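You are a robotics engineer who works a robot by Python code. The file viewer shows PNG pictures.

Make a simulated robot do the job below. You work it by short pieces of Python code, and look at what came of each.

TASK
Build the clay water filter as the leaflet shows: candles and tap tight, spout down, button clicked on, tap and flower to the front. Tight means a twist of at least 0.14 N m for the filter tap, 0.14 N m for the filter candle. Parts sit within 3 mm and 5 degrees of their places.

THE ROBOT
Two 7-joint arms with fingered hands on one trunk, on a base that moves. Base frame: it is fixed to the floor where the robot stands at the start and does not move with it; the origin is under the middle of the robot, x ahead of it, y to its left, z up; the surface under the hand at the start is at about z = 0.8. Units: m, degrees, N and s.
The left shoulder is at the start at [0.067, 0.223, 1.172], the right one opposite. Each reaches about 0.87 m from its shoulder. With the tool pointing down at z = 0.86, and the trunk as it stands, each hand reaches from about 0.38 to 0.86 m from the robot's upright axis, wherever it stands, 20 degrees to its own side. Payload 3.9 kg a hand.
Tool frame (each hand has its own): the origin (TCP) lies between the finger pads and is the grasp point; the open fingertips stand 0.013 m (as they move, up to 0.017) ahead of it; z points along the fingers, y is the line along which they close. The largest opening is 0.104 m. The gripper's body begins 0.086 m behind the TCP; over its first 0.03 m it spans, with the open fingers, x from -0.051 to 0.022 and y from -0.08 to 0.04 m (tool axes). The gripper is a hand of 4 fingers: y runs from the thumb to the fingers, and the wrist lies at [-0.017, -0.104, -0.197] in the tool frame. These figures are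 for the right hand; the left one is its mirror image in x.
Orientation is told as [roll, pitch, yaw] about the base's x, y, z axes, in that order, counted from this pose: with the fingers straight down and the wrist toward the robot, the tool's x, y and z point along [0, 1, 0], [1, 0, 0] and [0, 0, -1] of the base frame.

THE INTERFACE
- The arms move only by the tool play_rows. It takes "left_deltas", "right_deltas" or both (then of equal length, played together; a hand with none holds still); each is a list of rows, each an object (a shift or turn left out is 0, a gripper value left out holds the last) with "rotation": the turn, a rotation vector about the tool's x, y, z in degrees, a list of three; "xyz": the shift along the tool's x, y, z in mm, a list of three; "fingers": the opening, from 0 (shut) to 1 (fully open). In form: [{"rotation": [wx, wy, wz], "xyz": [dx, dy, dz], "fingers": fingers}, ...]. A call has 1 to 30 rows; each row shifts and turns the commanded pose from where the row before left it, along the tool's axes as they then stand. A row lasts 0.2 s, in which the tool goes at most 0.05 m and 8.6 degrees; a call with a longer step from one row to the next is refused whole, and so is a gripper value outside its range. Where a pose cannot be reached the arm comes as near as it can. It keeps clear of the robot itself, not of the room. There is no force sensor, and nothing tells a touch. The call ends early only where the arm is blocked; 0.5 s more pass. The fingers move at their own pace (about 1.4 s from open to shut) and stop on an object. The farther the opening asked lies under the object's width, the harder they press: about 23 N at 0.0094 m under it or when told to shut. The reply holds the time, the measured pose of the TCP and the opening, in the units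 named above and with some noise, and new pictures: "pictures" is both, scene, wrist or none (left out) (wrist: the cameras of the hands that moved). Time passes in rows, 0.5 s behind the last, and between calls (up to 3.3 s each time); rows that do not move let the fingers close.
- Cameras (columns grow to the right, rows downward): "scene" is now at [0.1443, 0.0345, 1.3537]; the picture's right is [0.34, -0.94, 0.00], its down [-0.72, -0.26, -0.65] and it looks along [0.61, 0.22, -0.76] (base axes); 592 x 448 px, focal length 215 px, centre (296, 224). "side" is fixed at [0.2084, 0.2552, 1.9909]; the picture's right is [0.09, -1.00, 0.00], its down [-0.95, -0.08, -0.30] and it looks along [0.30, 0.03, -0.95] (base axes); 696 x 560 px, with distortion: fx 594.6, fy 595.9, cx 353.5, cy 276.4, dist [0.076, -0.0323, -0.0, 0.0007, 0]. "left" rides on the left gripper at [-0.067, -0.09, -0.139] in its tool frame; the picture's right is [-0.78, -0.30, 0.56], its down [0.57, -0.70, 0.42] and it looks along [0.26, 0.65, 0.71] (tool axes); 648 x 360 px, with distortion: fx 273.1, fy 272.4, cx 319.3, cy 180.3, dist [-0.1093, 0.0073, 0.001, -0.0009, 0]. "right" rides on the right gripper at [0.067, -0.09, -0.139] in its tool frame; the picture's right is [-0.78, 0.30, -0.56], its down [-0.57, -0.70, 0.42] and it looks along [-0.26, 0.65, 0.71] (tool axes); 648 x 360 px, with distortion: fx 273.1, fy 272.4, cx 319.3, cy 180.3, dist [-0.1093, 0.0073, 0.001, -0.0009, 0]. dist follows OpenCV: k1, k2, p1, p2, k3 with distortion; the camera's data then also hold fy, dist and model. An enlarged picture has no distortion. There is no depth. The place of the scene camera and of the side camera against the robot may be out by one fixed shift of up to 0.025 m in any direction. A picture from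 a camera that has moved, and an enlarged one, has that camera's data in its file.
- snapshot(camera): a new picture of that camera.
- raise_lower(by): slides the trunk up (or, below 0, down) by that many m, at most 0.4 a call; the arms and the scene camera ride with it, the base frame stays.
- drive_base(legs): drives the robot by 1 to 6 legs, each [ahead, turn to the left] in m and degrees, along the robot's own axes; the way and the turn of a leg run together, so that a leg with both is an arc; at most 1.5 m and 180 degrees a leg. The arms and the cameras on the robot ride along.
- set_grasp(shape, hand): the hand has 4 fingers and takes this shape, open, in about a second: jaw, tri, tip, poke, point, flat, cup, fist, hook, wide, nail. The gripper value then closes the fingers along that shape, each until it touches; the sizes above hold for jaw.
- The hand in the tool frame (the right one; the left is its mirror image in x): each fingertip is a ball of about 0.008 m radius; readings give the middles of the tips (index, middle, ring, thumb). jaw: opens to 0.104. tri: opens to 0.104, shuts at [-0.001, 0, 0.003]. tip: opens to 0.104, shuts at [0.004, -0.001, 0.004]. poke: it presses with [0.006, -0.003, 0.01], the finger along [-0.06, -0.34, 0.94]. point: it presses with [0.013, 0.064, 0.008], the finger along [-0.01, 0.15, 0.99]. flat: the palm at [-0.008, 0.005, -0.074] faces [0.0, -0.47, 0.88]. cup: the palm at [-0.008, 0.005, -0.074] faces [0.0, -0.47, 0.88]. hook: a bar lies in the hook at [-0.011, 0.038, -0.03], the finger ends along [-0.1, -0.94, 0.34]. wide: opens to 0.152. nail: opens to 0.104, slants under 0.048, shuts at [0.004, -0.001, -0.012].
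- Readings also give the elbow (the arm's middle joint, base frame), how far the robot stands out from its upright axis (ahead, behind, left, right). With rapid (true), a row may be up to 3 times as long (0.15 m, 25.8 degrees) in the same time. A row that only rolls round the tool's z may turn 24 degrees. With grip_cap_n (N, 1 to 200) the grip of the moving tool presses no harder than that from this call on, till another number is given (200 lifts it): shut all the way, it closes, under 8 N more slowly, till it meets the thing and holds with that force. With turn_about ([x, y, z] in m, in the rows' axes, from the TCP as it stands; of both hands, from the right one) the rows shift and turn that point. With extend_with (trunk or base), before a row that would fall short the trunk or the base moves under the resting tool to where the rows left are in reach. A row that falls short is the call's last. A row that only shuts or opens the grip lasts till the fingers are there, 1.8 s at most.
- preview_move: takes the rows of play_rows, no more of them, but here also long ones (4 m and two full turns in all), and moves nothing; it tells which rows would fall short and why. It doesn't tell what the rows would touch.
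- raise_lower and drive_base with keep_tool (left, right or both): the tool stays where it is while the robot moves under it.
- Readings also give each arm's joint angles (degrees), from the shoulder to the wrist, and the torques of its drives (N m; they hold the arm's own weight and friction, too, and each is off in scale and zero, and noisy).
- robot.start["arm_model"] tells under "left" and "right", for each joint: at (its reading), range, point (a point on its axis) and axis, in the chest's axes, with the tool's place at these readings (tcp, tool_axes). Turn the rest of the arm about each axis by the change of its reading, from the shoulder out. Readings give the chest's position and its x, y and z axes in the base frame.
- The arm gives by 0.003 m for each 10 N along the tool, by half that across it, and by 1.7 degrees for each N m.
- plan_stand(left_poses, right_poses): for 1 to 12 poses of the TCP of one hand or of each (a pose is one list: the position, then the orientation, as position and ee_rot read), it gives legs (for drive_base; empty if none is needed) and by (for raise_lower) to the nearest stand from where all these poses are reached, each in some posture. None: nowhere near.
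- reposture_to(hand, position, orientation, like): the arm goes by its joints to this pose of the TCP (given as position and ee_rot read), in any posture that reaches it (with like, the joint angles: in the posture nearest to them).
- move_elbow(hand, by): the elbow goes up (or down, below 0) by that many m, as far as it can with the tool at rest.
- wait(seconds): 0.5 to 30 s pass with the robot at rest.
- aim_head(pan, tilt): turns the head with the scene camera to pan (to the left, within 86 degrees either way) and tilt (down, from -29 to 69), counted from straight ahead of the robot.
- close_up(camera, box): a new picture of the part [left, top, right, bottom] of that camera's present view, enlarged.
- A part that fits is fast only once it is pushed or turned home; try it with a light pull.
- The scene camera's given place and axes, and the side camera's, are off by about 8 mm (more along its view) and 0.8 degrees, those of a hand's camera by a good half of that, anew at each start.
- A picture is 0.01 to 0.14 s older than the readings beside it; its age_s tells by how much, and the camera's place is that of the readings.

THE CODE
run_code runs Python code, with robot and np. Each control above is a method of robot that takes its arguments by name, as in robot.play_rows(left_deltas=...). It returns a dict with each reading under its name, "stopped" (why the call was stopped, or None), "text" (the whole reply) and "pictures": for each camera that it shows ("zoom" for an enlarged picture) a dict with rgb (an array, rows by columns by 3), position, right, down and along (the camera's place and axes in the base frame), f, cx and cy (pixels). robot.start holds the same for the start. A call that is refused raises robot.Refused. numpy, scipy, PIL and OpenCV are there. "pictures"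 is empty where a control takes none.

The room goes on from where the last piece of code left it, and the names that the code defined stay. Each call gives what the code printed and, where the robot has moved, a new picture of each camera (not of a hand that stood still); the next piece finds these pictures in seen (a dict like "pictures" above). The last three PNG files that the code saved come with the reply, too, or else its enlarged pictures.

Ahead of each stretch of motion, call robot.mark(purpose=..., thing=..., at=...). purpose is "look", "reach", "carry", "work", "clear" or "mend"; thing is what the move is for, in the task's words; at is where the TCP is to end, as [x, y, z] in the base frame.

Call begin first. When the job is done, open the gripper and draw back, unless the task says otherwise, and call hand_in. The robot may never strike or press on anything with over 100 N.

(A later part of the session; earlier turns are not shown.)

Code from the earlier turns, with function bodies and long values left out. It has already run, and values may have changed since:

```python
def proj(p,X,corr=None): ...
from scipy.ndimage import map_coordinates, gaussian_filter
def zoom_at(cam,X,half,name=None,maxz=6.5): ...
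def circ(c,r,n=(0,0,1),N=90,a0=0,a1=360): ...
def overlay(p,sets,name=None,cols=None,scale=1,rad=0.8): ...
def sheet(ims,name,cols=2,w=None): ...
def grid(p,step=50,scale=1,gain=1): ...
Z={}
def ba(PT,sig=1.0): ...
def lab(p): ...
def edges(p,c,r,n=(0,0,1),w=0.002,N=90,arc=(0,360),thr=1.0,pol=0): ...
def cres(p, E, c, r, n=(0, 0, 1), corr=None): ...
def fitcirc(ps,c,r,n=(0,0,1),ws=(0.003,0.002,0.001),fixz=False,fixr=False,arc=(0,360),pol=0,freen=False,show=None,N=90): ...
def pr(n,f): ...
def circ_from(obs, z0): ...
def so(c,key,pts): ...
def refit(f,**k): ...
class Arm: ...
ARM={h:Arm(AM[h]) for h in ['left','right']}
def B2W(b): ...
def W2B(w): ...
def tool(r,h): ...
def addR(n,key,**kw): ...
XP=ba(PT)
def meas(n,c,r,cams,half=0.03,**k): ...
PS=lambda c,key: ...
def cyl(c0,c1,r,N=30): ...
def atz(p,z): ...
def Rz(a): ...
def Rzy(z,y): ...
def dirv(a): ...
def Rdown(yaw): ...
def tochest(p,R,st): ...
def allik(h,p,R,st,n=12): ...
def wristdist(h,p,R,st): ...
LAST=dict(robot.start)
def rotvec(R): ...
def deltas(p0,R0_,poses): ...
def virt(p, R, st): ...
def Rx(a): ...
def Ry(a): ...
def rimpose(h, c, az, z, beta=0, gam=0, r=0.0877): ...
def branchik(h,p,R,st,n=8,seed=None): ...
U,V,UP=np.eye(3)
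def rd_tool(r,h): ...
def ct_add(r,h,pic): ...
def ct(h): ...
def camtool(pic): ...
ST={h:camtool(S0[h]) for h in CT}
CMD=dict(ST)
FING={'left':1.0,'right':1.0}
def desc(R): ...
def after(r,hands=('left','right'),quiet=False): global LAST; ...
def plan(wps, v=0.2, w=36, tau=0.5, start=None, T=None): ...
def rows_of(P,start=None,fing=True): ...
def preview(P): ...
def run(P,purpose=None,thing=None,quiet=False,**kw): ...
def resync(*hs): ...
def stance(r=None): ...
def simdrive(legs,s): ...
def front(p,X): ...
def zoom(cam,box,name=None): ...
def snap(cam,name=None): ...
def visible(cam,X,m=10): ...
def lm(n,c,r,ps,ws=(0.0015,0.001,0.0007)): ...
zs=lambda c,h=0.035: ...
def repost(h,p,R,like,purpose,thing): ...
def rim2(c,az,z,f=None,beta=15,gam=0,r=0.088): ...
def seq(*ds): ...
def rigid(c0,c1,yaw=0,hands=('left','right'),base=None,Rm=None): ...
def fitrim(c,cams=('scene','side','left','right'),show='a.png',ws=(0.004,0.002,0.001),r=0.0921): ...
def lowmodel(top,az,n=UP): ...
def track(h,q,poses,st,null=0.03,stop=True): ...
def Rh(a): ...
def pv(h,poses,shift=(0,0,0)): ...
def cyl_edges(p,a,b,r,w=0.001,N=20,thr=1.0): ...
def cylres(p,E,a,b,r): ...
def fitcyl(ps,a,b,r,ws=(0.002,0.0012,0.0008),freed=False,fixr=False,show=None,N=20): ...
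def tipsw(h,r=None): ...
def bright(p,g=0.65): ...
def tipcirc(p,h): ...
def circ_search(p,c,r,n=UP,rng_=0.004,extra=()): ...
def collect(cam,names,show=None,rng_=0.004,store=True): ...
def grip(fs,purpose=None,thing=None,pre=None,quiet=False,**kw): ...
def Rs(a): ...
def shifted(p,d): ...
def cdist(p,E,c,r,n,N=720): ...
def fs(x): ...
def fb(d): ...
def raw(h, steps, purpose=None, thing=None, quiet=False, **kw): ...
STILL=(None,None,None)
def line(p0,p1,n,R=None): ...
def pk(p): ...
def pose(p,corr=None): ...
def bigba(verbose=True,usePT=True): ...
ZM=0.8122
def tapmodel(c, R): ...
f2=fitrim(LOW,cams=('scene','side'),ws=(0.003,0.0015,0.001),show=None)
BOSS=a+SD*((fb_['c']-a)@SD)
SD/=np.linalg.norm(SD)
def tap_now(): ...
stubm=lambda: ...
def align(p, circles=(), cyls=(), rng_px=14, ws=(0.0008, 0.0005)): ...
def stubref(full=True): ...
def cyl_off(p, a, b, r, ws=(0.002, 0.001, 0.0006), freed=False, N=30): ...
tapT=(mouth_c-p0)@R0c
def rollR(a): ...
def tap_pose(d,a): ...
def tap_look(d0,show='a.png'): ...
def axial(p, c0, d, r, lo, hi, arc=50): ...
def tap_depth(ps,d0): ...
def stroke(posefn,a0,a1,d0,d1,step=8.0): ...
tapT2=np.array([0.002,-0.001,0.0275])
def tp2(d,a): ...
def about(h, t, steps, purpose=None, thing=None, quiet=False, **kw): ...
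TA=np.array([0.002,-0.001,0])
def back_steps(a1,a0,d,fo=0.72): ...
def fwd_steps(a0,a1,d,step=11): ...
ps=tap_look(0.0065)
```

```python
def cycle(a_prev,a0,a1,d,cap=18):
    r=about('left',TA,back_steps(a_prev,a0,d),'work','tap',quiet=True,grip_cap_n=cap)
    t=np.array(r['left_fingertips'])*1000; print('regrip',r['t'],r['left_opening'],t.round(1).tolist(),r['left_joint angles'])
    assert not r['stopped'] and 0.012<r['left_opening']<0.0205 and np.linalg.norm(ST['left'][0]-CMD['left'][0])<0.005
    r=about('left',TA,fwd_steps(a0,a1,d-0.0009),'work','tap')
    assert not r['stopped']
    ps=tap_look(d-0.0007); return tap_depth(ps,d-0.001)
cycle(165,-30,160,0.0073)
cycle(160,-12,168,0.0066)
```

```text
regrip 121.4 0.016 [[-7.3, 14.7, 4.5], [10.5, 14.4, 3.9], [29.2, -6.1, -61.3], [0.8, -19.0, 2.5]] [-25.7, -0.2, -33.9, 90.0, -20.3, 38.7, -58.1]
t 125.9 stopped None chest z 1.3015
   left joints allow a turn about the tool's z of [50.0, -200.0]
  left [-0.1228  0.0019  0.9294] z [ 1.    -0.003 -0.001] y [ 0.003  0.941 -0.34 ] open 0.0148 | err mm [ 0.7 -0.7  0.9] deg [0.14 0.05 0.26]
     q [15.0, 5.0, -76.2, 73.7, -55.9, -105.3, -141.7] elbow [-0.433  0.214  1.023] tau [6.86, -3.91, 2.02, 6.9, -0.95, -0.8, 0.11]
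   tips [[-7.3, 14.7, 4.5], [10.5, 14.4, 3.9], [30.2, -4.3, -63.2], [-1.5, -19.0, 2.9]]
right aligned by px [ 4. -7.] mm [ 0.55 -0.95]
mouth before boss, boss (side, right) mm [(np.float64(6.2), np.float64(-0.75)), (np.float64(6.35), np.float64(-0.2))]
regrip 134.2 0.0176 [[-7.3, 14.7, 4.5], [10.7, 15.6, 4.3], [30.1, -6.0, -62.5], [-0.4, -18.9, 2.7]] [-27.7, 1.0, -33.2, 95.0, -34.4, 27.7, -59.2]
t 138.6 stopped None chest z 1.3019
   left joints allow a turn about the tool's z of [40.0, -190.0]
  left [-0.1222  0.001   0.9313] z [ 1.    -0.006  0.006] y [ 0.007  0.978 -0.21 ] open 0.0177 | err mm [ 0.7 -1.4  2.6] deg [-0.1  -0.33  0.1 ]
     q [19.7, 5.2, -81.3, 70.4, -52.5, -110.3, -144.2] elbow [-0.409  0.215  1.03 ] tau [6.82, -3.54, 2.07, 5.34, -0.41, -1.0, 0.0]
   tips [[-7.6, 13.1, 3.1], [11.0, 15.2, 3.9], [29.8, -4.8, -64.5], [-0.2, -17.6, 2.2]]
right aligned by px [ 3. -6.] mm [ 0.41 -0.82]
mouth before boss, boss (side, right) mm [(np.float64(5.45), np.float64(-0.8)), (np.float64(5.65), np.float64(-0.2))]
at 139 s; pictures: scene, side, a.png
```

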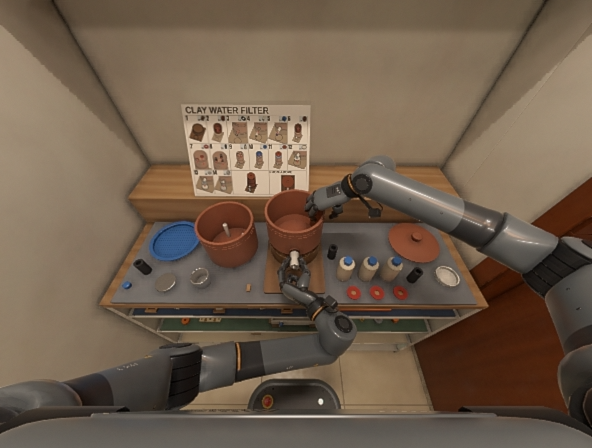

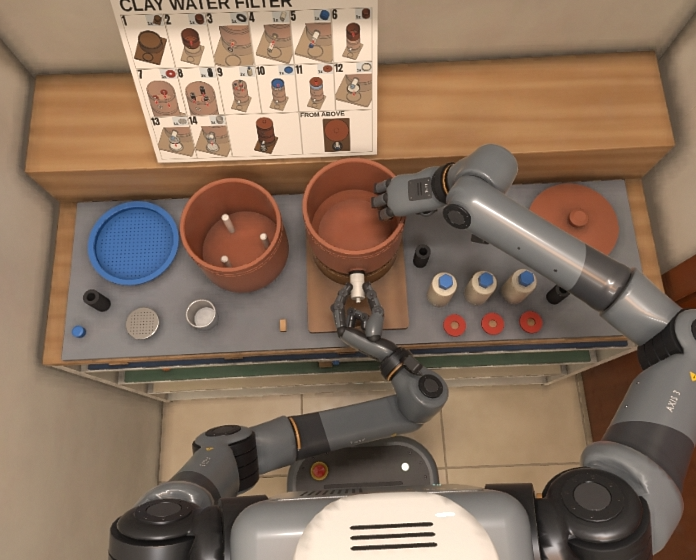

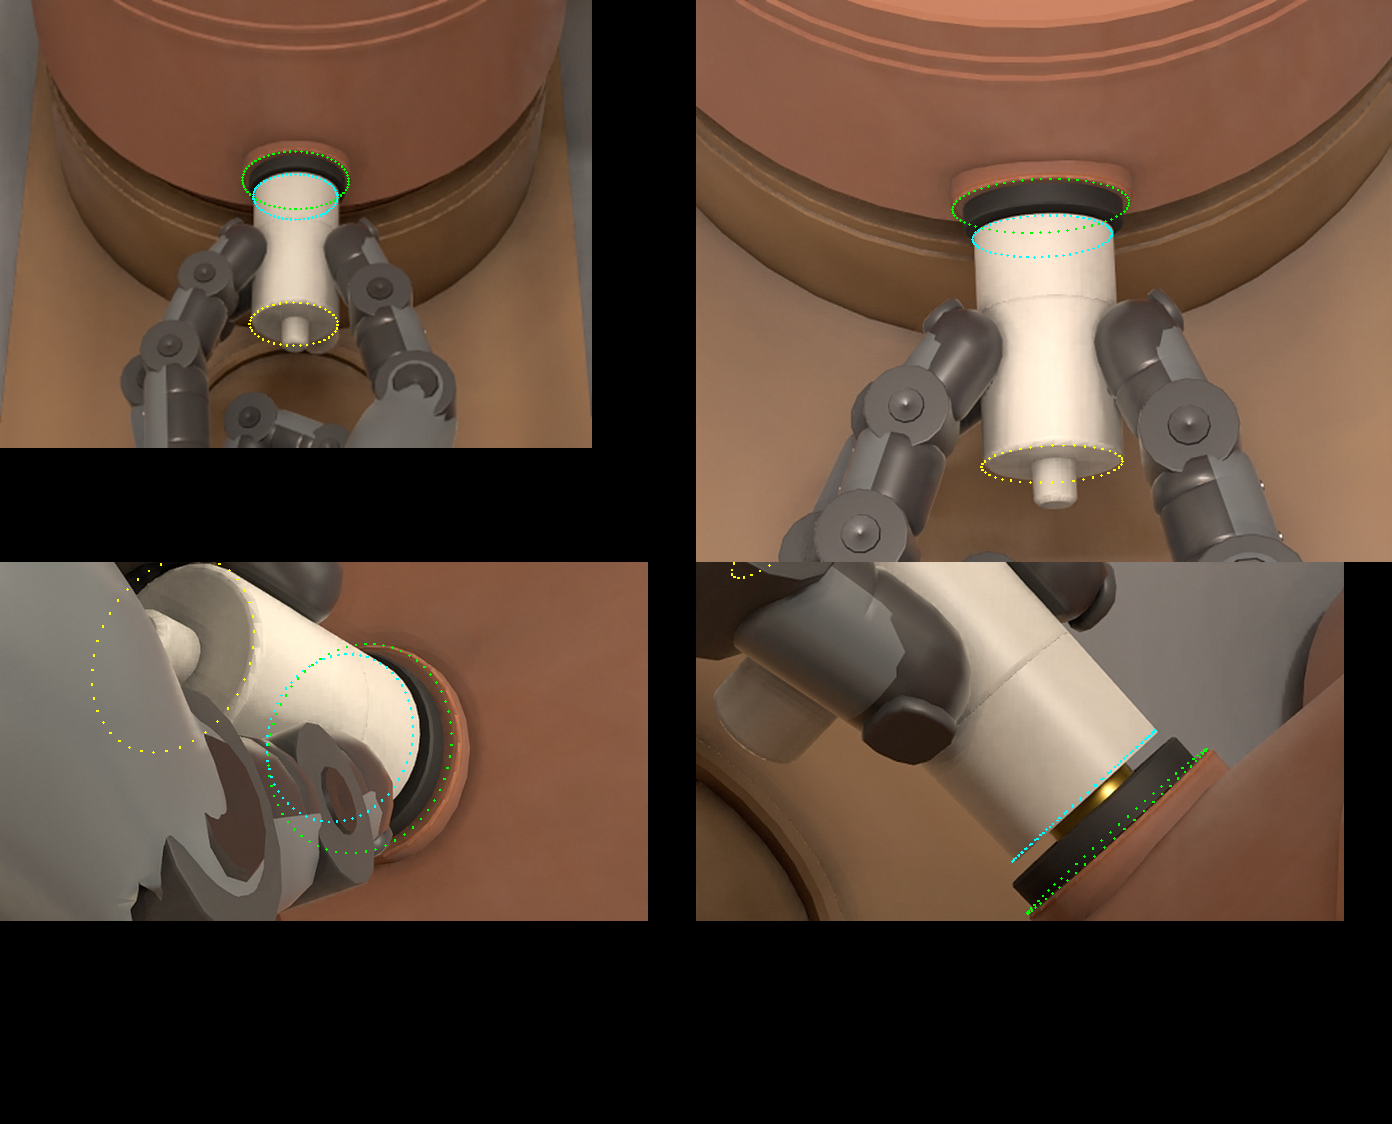

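```python
pR=zoom_at('right',BOSS-SD*0.005,0.012); pR=align(pR,circles=stubref(False)['circles'])
R_,t_=pose(pR); o=t_-BOSS; o-=SD*(o@SD); o/=np.linalg.norm(o); s_=np.cross(SD,o)
ds=np.arange(-0.002,0.009,0.0001); L=lab(pR)
for lat,rr in [(0.0,0.007),(0.0105,0.004),(-0.0105,0.004)]:
    q=proj(pR,BOSS-np.outer(ds,SD)+s_*lat+o*rr); v=map_coordinates(L[...,0],[q[:,1],q[:,0]],order=1); g=np.gradient(v)
    pk_=[(round(ds[i]*1000,1),round(float(g[i]),1)) for i in range(1,len(g)-1) if abs(g[i])>2.5 and abs(g[i])>=abs(g[i-1]) and abs(g[i])>=abs(g[i+1])]; print(lat,pk_)
def tapR(ang):
    ax=-SD; right=np.cross(SD,UP); s=UP*np.cos(np.radians(ang))+right*np.sin(np.radians(ang)); return np.stack([s,np.cross(ax,s),ax],1)
pp_=[pR]+[zoom_at(c_,BOSS-SD*0.04-UP*0.015,0.022,maxz=12) for c_ in ('right','scene')]
pp_[1]=shifted(pp_[1],(np.array([pR['cx'],pR['cy']])*0))
sheet([overlay(bright(p,0.7),tapmodel(BOSS-SD*0.0056,tapR(170)),scale=1.1) for p in pp_],'a.png')
```

```text
right aligned by px [ 2. -5.] mm [ 0.29 -0.73]
0.0 [(np.float64(-0.9), 4.1), (np.float64(-0.5), -23.5), (np.float64(-0.1), 3.8), (np.float64(4.0), 5.6), (np.float64(5.0), -4.2), (np.float64(5.6), 44.1)]
0.0105 [(np.float64(-0.4), -13.0), (np.float64(4.1), 24.5), (np.float64(5.6), -11.5)]
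-0.0105 [(np.float64(-1.0), 3.5), (np.float64(-0.4), -20.6), (np.float64(-0.1), 2.7), (np.float64(3.8), -3.4), (np.float64(4.1), 28.1), (np.float64(5.6), 24.8)]
at 139 s; pictures: a.png
```

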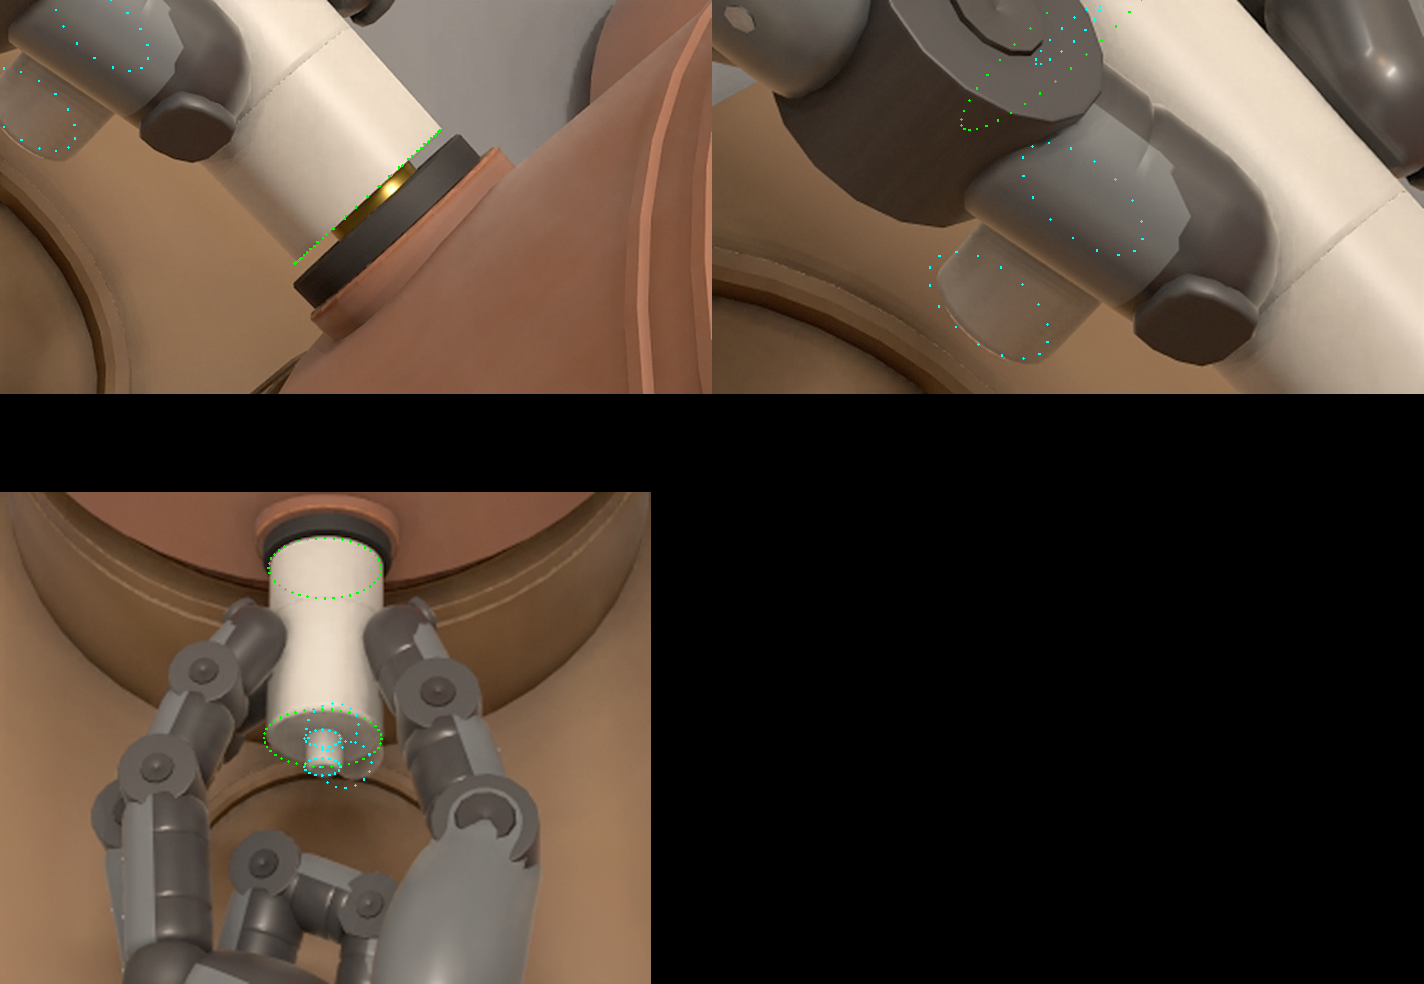

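```python
cycle(168,-28,165,0.0058)
cycle(165,-5,161,0.0050,cap=23)
def spout_look(ang,d=0.0041,show='b.png'):
    pp_=[zoom_at(c_,BOSS-SD*0.04-UP*0.012,0.022,maxz=14 if c_!='right' else 7) for c_ in ('scene','right')]
    pR=zoom_at('right',BOSS-SD*0.005,0.012)
    m=tapmodel(BOSS-SD*d,tapR(ang)); c=BOSS-SD*(d+0.0338); s=tapR(ang)[:,0]
    m[1]=np.vstack([circ(BOSS-SD*(d+0.051),0.004,SD,16),circ(c+s*0.030,0.006,s,24)])
    sheet([overlay(bright(p,0.7),m,scale=1.1) for p in pp_+[pR]],show); return pp_
spout_look(165)
```

```text
regrip 147.0 0.0151 [[-8.7, 13.8, 4.2], [11.2, 13.8, 3.5], [30.3, -6.0, -63.7], [0.2, -18.6, 3.3]] [-26.0, -1.1, -32.7, 89.7, -24.3, 38.4, -56.6]
t 151.7 stopped None chest z 1.3018
   left joints allow a turn about the tool's z of [40.0, -190.0]
  left [-0.1209  0.003   0.9297] z [ 1.    -0.005 -0.003] y [ 0.004  0.965 -0.261] open 0.0151 | err mm [1.1 0.5 1. ] deg [-0.11  0.2   0.17]
     q [17.6, 5.2, -78.9, 71.8, -54.1, -108.0, -143.5] elbow [-0.422  0.216  1.024] tau [6.93, -4.23, 1.84, 6.62, -0.76, -0.29, 0.09]
   tips [[-8.7, 13.8, 4.2], [11.2, 13.8, 3.5], [30.6, -5.4, -64.7], [0.0, -20.0, 2.8]]
right aligned by px [  5. -10.] mm [ 0.69 -1.38]
mouth before boss, boss (side, right) mm [(np.float64(4.8), np.float64(-0.6)), (np.float64(4.85), np.float64(-0.15))]
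regrip 159.7 0.0149 [[-8.7, 13.8, 4.2], [11.2, 13.8, 3.5], [29.9, -4.8, -63.1], [0.0, -20.0, 2.8]] [-27.9, 1.5, -32.8, 96.5, -41.8, 23.5, -57.5]
t 163.8 stopped None chest z 1.3016
   left joints allow a turn about the tool's z of [40.0, -170.0]
  left [-0.1208  0.003   0.9299] z [ 1.    -0.005 -0.002] y [ 0.005  0.945 -0.328] open 0.0133 | err mm [0.4 0.4 1.3] deg [-0.14  0.1   0.14]
     q [20.2, 6.6, -81.6, 74.2, -48.5, -109.2, -139.4] elbow [-0.409  0.222  1.028] tau [7.21, -4.43, 1.94, 6.62, -0.97, -0.16, -0.03]
   tips [[-8.0, 12.2, 4.1], [11.2, 13.8, 3.5], [30.1, -4.0, -65.3], [-0.1, -19.2, 3.7]]
right aligned by px [ 7. -6.] mm [ 0.95 -0.82]
mouth before boss, boss (side, right) mm [(np.float64(4.1), np.float64(-0.6)), (np.float64(4.15), np.float64(-0.2))]
at 164 s; pictures: scene, left, side, a.png, b.png
```

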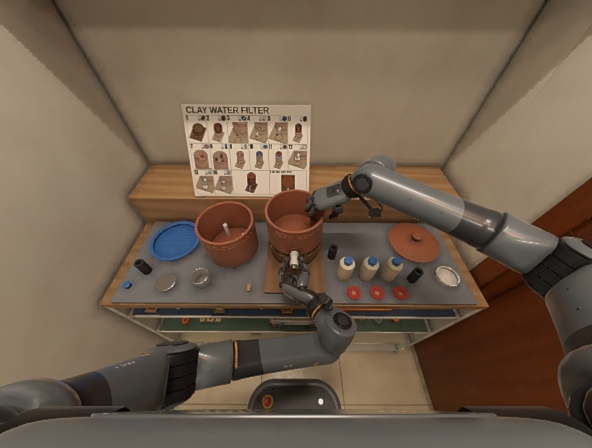

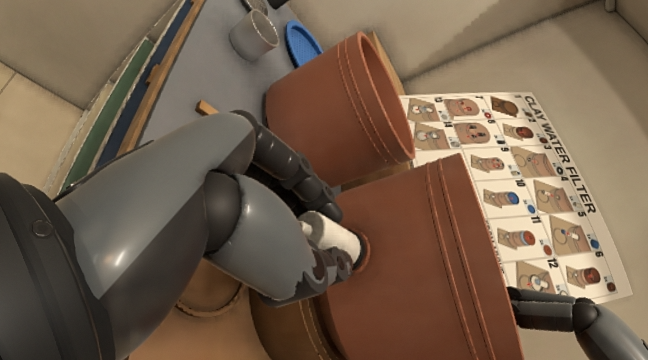

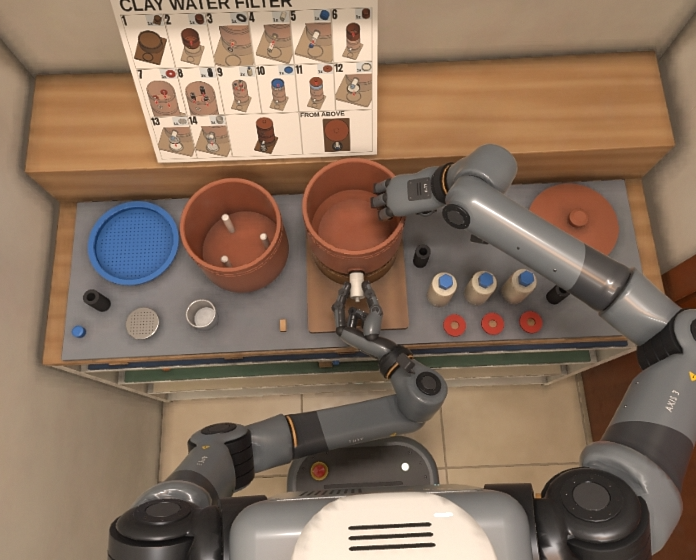

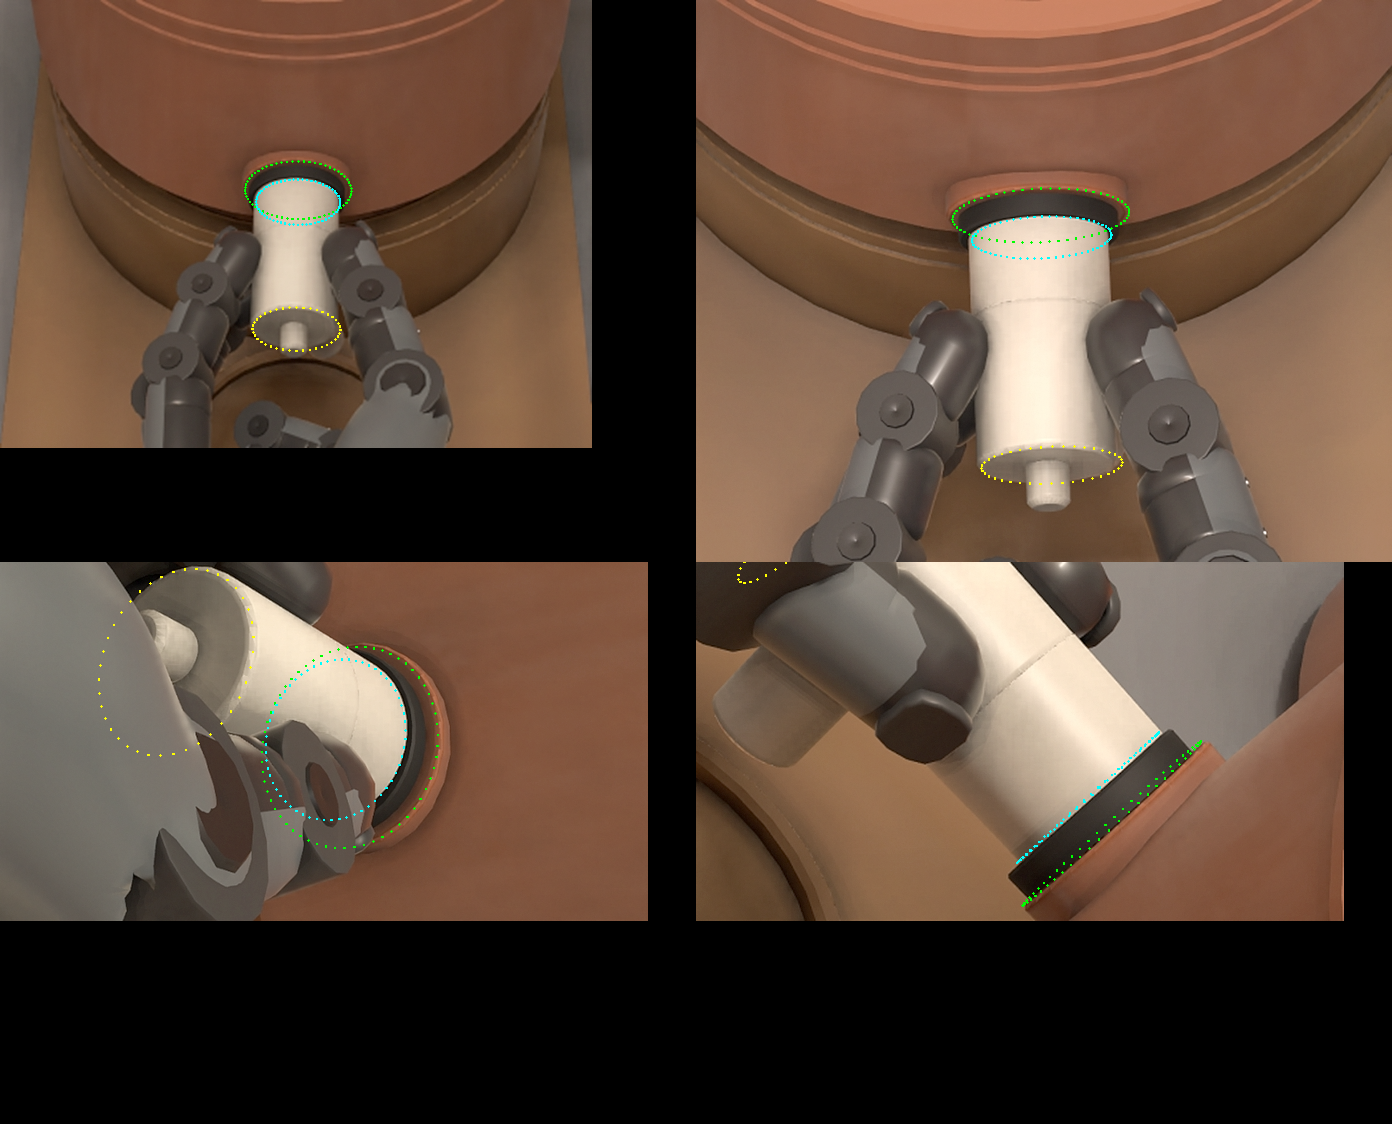

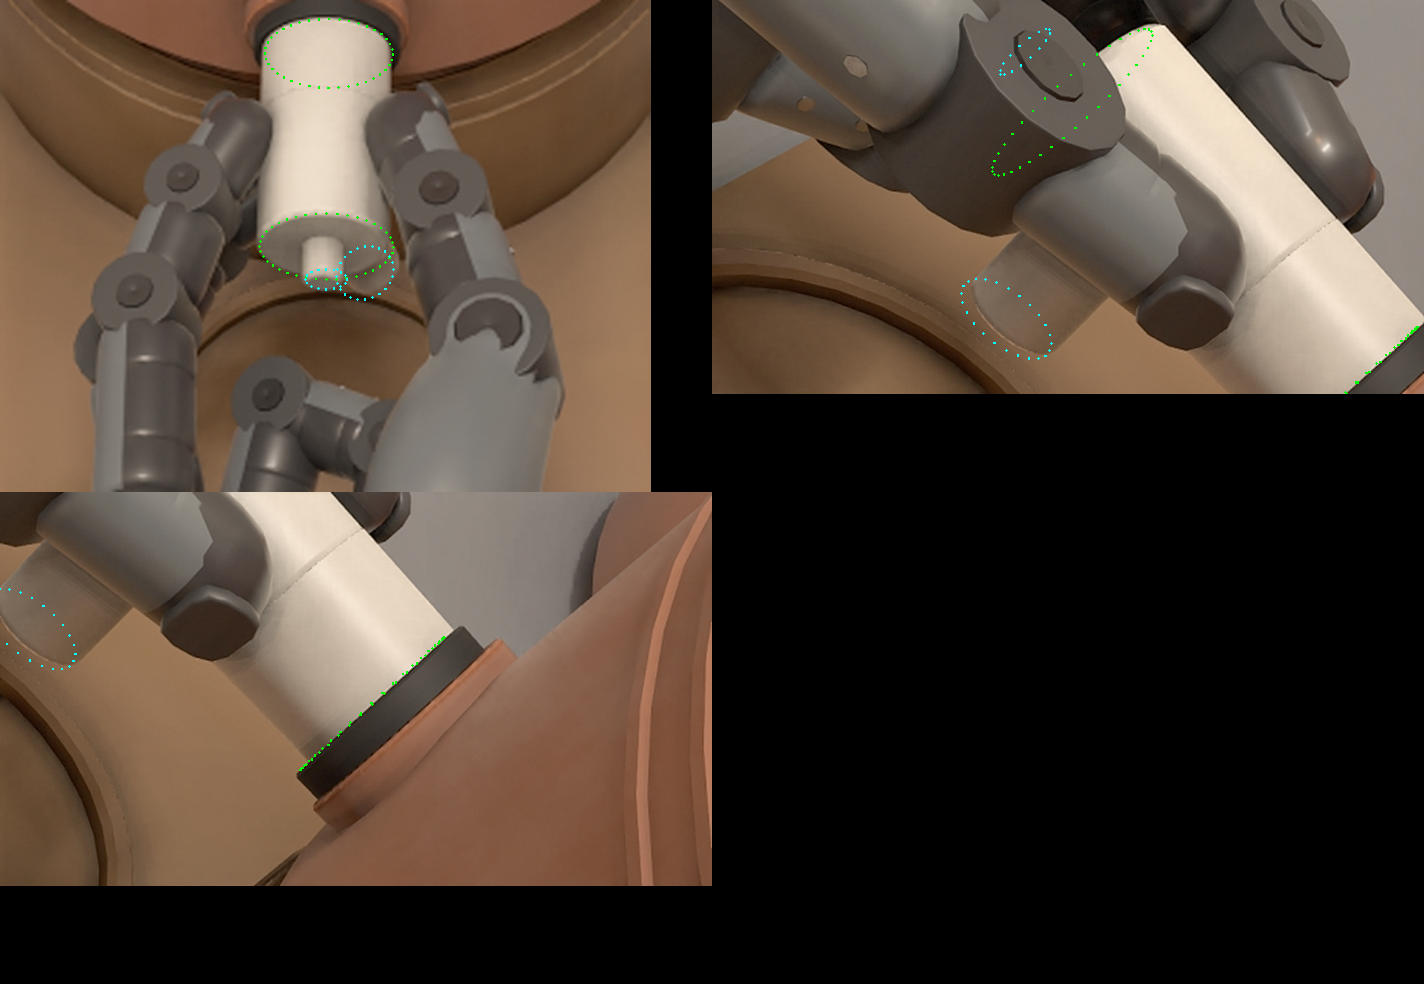

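```python
def spout_angle(d=0.0041):
    p=zoom_at('scene',BOSS-SD*0.045-UP*0.012,0.012,maxz=22); p['rgb']=np.clip(255*(p['rgb']/255.)**0.8,0,255).astype(np.uint8); return p
def spout_sheet(ps,name='b.png'): sheet([grid(p,step=25,scale=1.15) for p in ps],name)
SP=[spout_angle()]
r=about('left',TA,stroke(tp2,161,176,0.0041,0.0041,step=4),'work','tap')
SP.append(spout_angle()); spout_sheet(SP)
```

```text
t 165.3 stopped None chest z 1.3016
   left joints allow a turn about the tool's z of [30.0, -180.0]
  left [-0.12    0.0019  0.9311] z [ 1.    -0.004 -0.002] y [ 0.004  0.997 -0.073] open 0.0135 | err mm [ 1.3 -0.3  2.2] deg [-0.19  0.09  0.24]
     q [22.8, 5.1, -85.0, 67.3, -50.4, -113.6, -147.9] elbow [-0.399  0.213  1.036] tau [8.01, -4.39, 2.18, 5.23, -0.82, -0.76, -0.13]
   tips [[-8.0, 12.2, 4.1], [11.2, 13.8, 3.5], [30.1, -4.0, -65.3], [-2.2, -18.7, 3.2]]
at 165 s; pictures: scene, left, side, b.png
```

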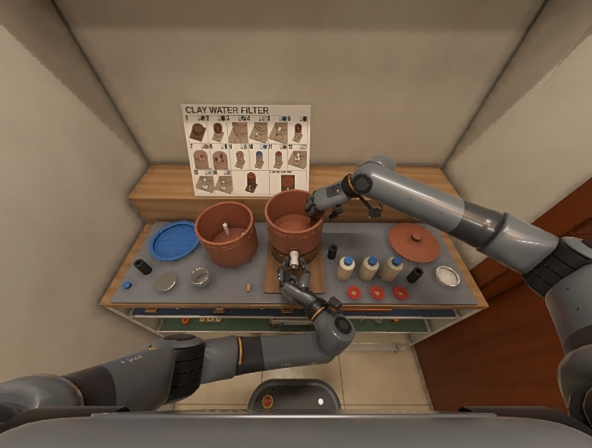

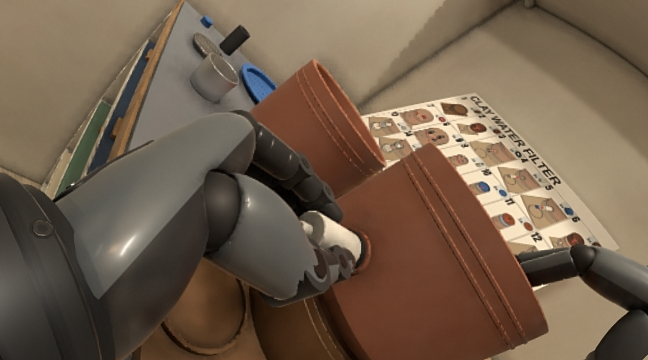

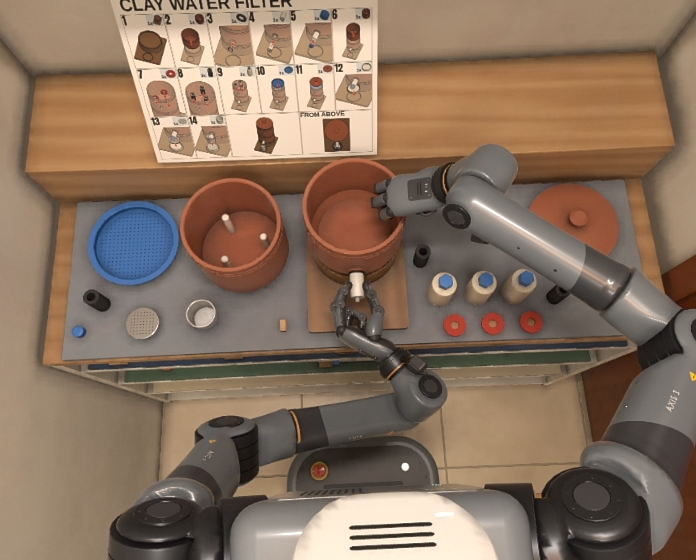

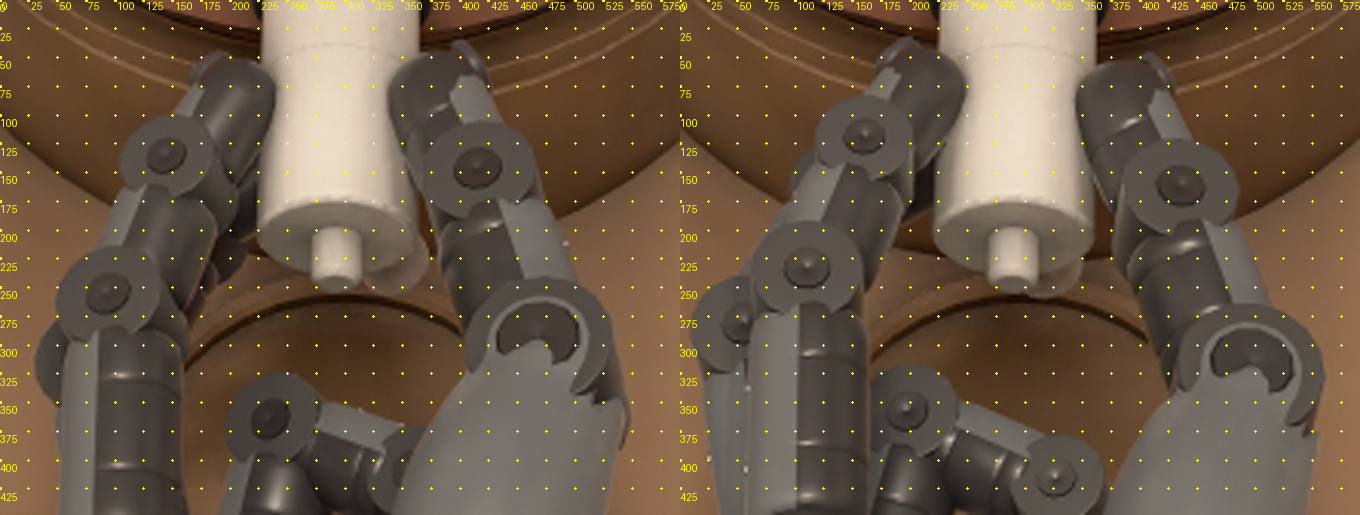

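```python
r=about('left',TA,stroke(tp2,176,187,0.0041,0.0041,step=3),'work','tap')
SP.append(spout_angle()); spout_sheet(SP[-2:])
f3=fitrim(f2['c'],cams=('scene','side'),ws=(0.002,0.001),show=None)
```

```text
t 166.7 stopped None chest z 1.3024
   left joints allow a turn about the tool's z of [20.0, -200.0]
  left [-0.1206  0.0026  0.9301] z [ 1.    -0.003 -0.002] y [0.003 0.994 0.11 ] open 0.0137 | err mm [0.6 0.9 1. ] deg [-0.68  0.09  0.31]
     q [23.3, 4.1, -86.0, 62.7, -54.1, -115.1, -155.2] elbow [-0.399  0.211  1.035] tau [7.41, -3.66, 2.05, 5.26, -0.73, -0.59, -0.2]
   tips [[-7.8, 14.2, 4.4], [11.2, 13.8, 3.5], [30.1, -4.0, -65.3], [-2.2, -18.7, 3.2]]
rim c [0.0053 0.0002 1.019 ] r 0.0921 med 0.10 [126, 128] [0.0045 0.0011 1.    ]
at 167 s; pictures: scene, left, side, b.png
```

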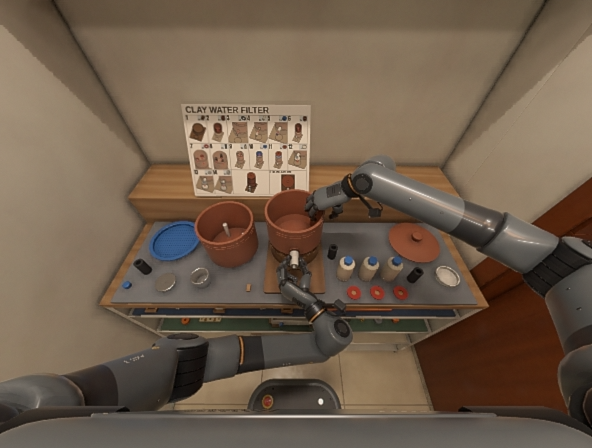

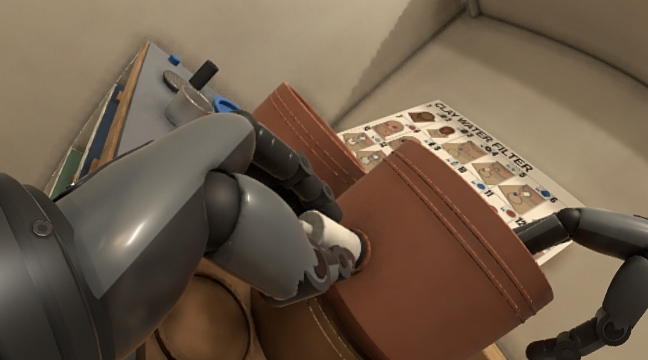

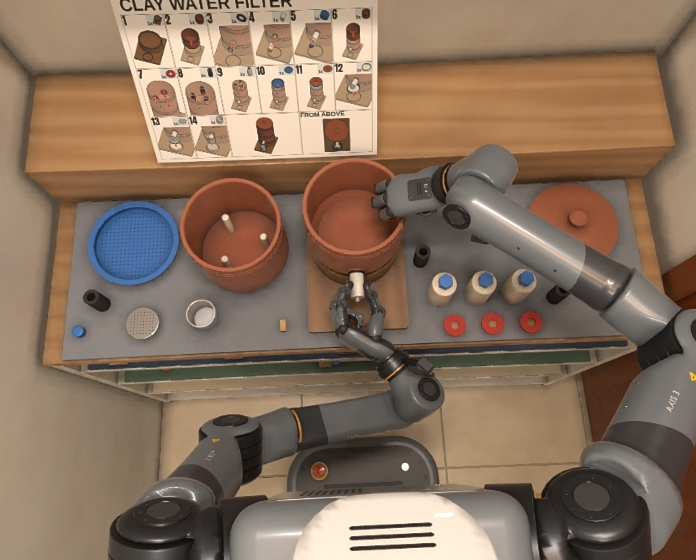

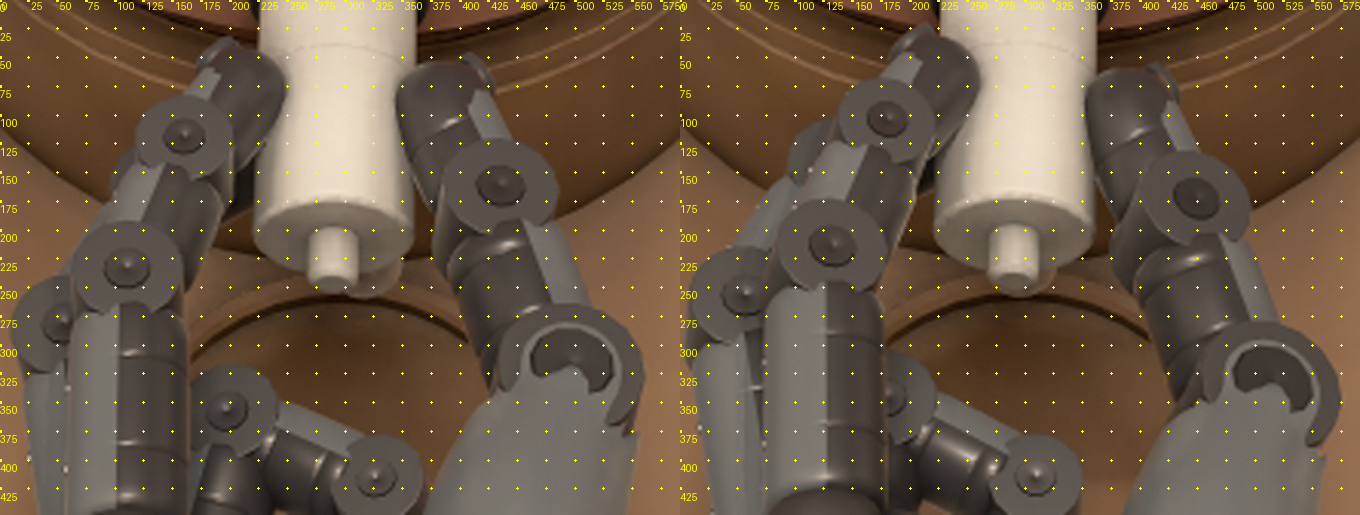

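```python
r=about('left',TA,stroke(tp2,187,193,0.0041,0.0041,step=3),'work','tap')
SP.append(spout_angle()); spout_sheet(SP[-2:])
def torq(h,n=3):
    T=[LAST[h+'_joint torques']]; E=[]
    for k in range(n):
        r=robot.wait(seconds=0.5); T.append(r[h+'_joint torques']); E.append(rotvec(rd_tool(r,h)[1]@CMD[h][1].T))
    print('tau mean',np.mean(T,0).round(3),'sd',np.std(T,0).round(3),'rot err',np.mean(E,0).round(2)); return np.mean(T,0)
T1=torq('left')
```

```text
t 167.8 stopped None chest z 1.3019
   left joints allow a turn about the tool's z of [10.0, -220.0]
  left [-0.1204  0.0008  0.9305] z [ 1.    -0.005 -0.003] y [0.006 0.977 0.215] open 0.0137 | err mm [ 0.9 -0.7  1.3] deg [-0.61  0.15  0.14]
     q [23.0, 3.9, -86.1, 60.3, -57.3, -115.2, -159.7] elbow [-0.397  0.206  1.036] tau [7.89, -3.64, 1.74, 4.96, -0.61, -0.59, -0.3]
   tips [[-7.8, 13.7, 4.3], [11.2, 13.8, 3.5], [30.1, -4.0, -65.3], [-2.2, -18.7, 3.2]]
tau mean [ 7.528 -3.515  1.832  4.95  -0.522 -0.565 -0.262] sd [0.236 0.114 0.11  0.064 0.076 0.039 0.029] rot err [-0.6  0.2  0.1]
at 169 s; pictures: scene, left, side, b.png
```

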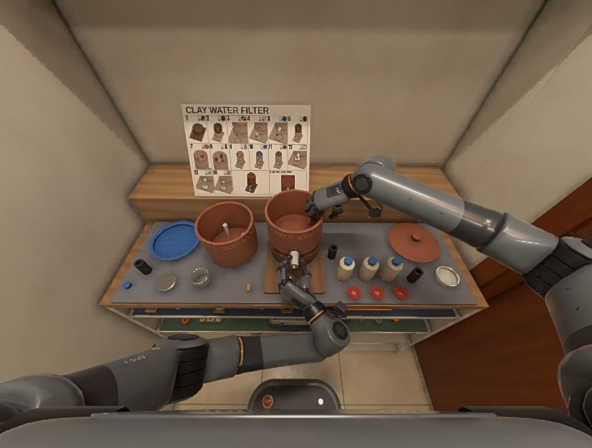

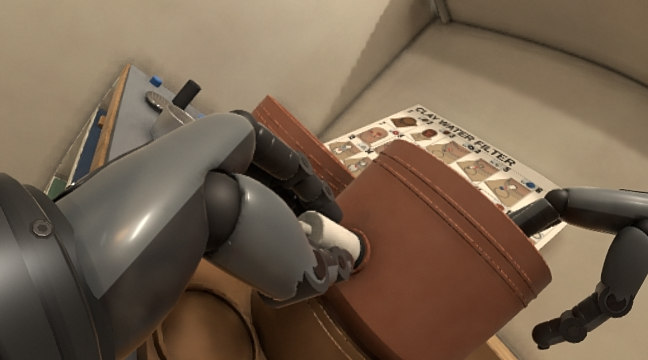

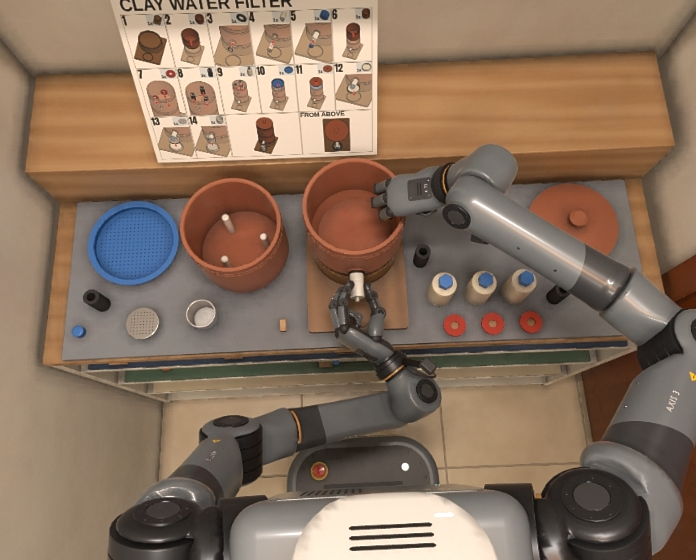

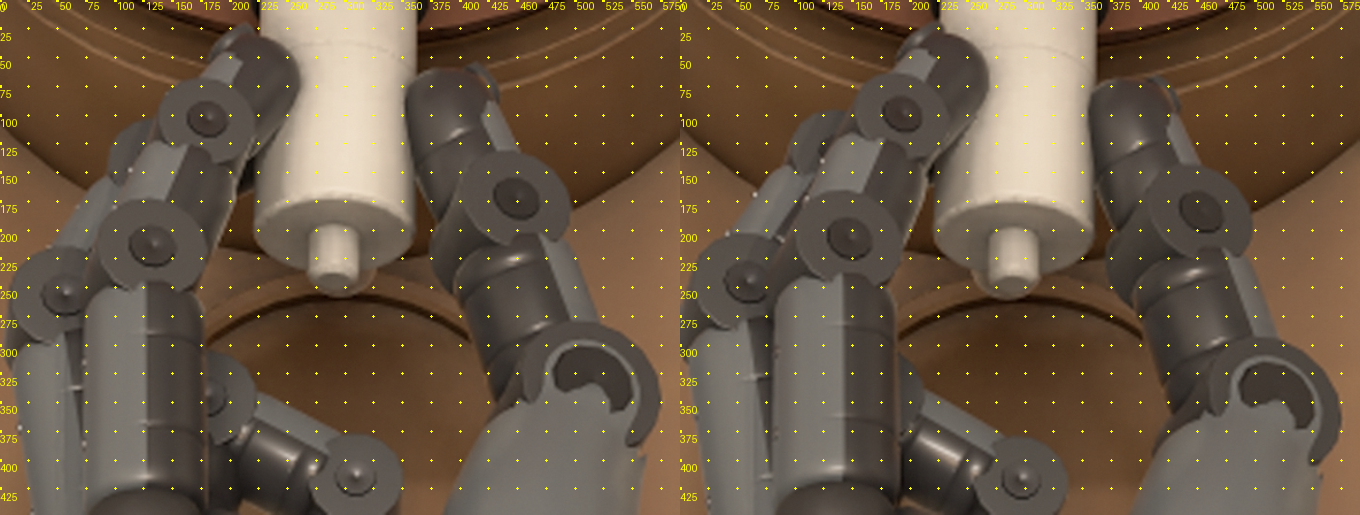

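```python
q1=np.radians(LAST['left_joint angles'])
r=raw('left',[(None,None,0.5),STILL],'clear','tap')
T0=torq('left')
p_,R_,J,_=ARM['left'].jac(q1); dT=T1-T0; sd=np.array([0.2,0.2,0.2,0.15,0.05,0.05,0.03])
Wf=np.linalg.lstsq(np.vstack([J.T/sd[:,None],np.diag([1/8,1/8,1/8,1/1,1/0.15,1/0.15])]),np.r_[dT/sd,np.zeros(6)],rcond=None)[0]; print('dT',dT,'wrench',Wf); print(J.T.round(3))
SP.append(spout_angle()); spout_sheet(SP[-2:])
```

```text
t 171.0 stopped None chest z 1.302
   left joints allow a turn about the tool's z of [10.0, -220.0]
  left [-0.12    0.0016  0.9311] z [ 1.    -0.009 -0.004] y [0.01  0.975 0.224] open 0.0520 | err mm [1.3 0.1 2. ] deg [-0.06  0.23 -0.07]
     q [23.2, 4.0, -86.3, 60.2, -57.3, -115.2, -160.0] elbow [-0.395  0.206  1.037] tau [7.8, -4.6, 2.0, 5.37, -0.72, -0.66, 0.08]
   tips [[-9.7, 33.9, 4.2], [11.3, 34.3, 3.7], [30.9, -6.5, -53.5], [-0.1, -35.3, 3.0]]
tau mean [ 7.805 -4.288  2.122  5.355 -0.682 -0.652  0.073] sd [0.051 0.201 0.073 0.017 0.025 0.008 0.008] rot err [ 0.1   0.19 -0.  ]
dT [-0.2775  0.7725 -0.29   -0.405   0.16    0.0875 -0.335 ] wrench [ 0.2117  0.3356 -0.8748  0.3533  0.0474 -0.0801]
[[ 0.312 -0.116  0.376  0.    -0.955 -0.296]
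 [ 0.126  0.489 -0.158  0.92  -0.116  0.373]
 [ 0.22   0.214  0.101 -0.38  -0.045  0.924]
 [-0.082 -0.203  0.175 -0.924  0.048 -0.378]
 [ 0.042  0.122 -0.189 -0.165  0.844  0.51 ]
 [ 0.102 -0.16  -0.114 -0.21   0.475 -0.855]
 [-0.01   0.006  0.037 -0.802 -0.584 -0.128]]
at 173 s; pictures: scene, left, side, b.png
```

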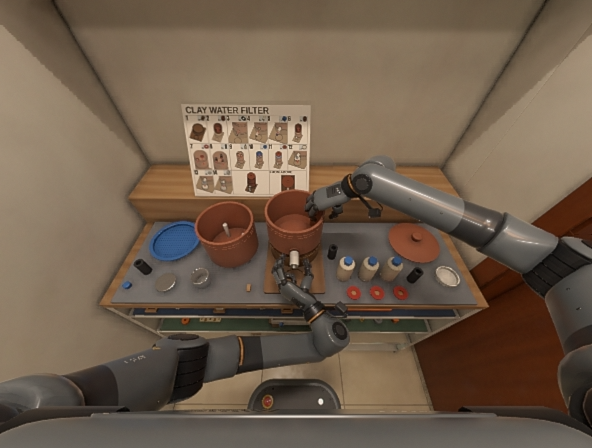

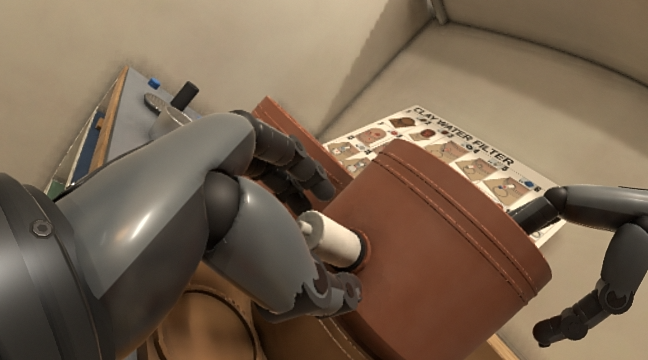

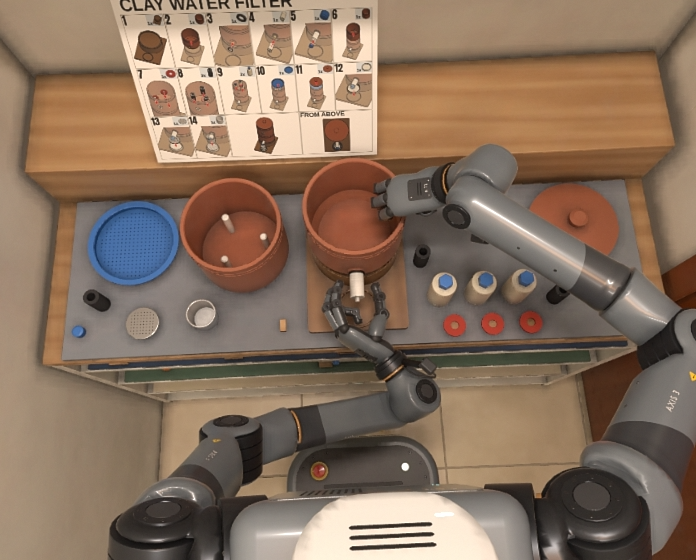

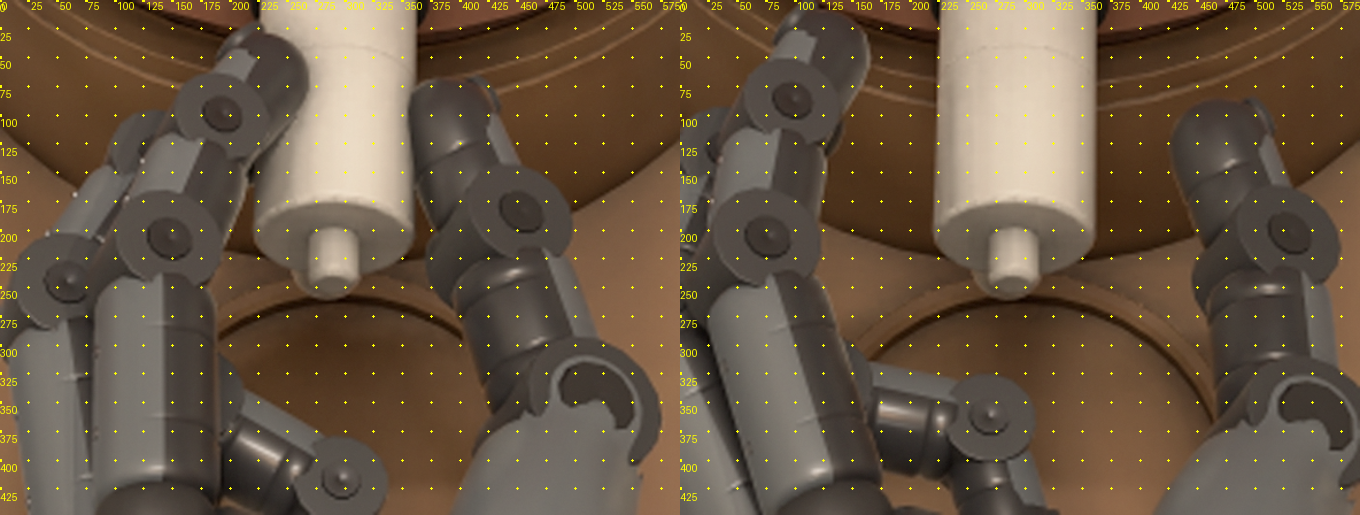

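```python
bt=XP['btn'].copy()
ps=[zoom_at(c_,bt-UP*0.006,0.015,maxz=14 if c_!='left' else 7) for c_ in ['scene','side','left']]+[Z['scene','ll']]
a,b,r_=fitcyl(ps,atz(bt,0.814),atz(bt,0.822),0.010,ws=(0.002,0.001,0.0007))
ft=fitcirc(ps,atz(a,0.8255),0.0088,ws=(0.001,0.0007)); pr('btn top',ft)
BTN=atz(a,ZM)
sheet([overlay(bright(p,0.8),[cyl(BTN,atz(BTN,0.8242),r_,30),circ(ft['c'],ft['r'],N=30)]) for p in ps],'a.png')
pw=zoom('side',[120,380,220,470]); pw2=zoom('side',[0,0,130,120]); pw3=zoom('scene',[60,100,220,220])
W_=lambda v: np.array([[u,v,0] for u in np.arange(-0.45,-0.2,0.004)])
Cn=lambda v: np.array([[0.335,v,z] for z in np.arange(0.96,1.5,0.01)])
sheet([overlay(bright(pw,0.8),[W_(0.62),W_(0.64),W_(0.66)]),overlay(bright(pw2,0.8),[Cn(0.62),Cn(0.64),Cn(0.66)]),overlay(bright(pw3,0.8),[Cn(0.62),Cn(0.64),Cn(0.66)])],'b.png')
```

```text
cyl [-0.1496  0.5505  0.814 ] [-0.1496  0.5505  0.822 ] r 0.0109 dir [0. 0. 1.] med [0.1, 0.1, 0.03, 0.07] [38, 40, 40, 40]
btn top c [-0.1489  0.5514  0.8249] r 0.0088 med 0.23 [62, 60, 57, 29]
at 173 s; pictures: a.png, b.png
```

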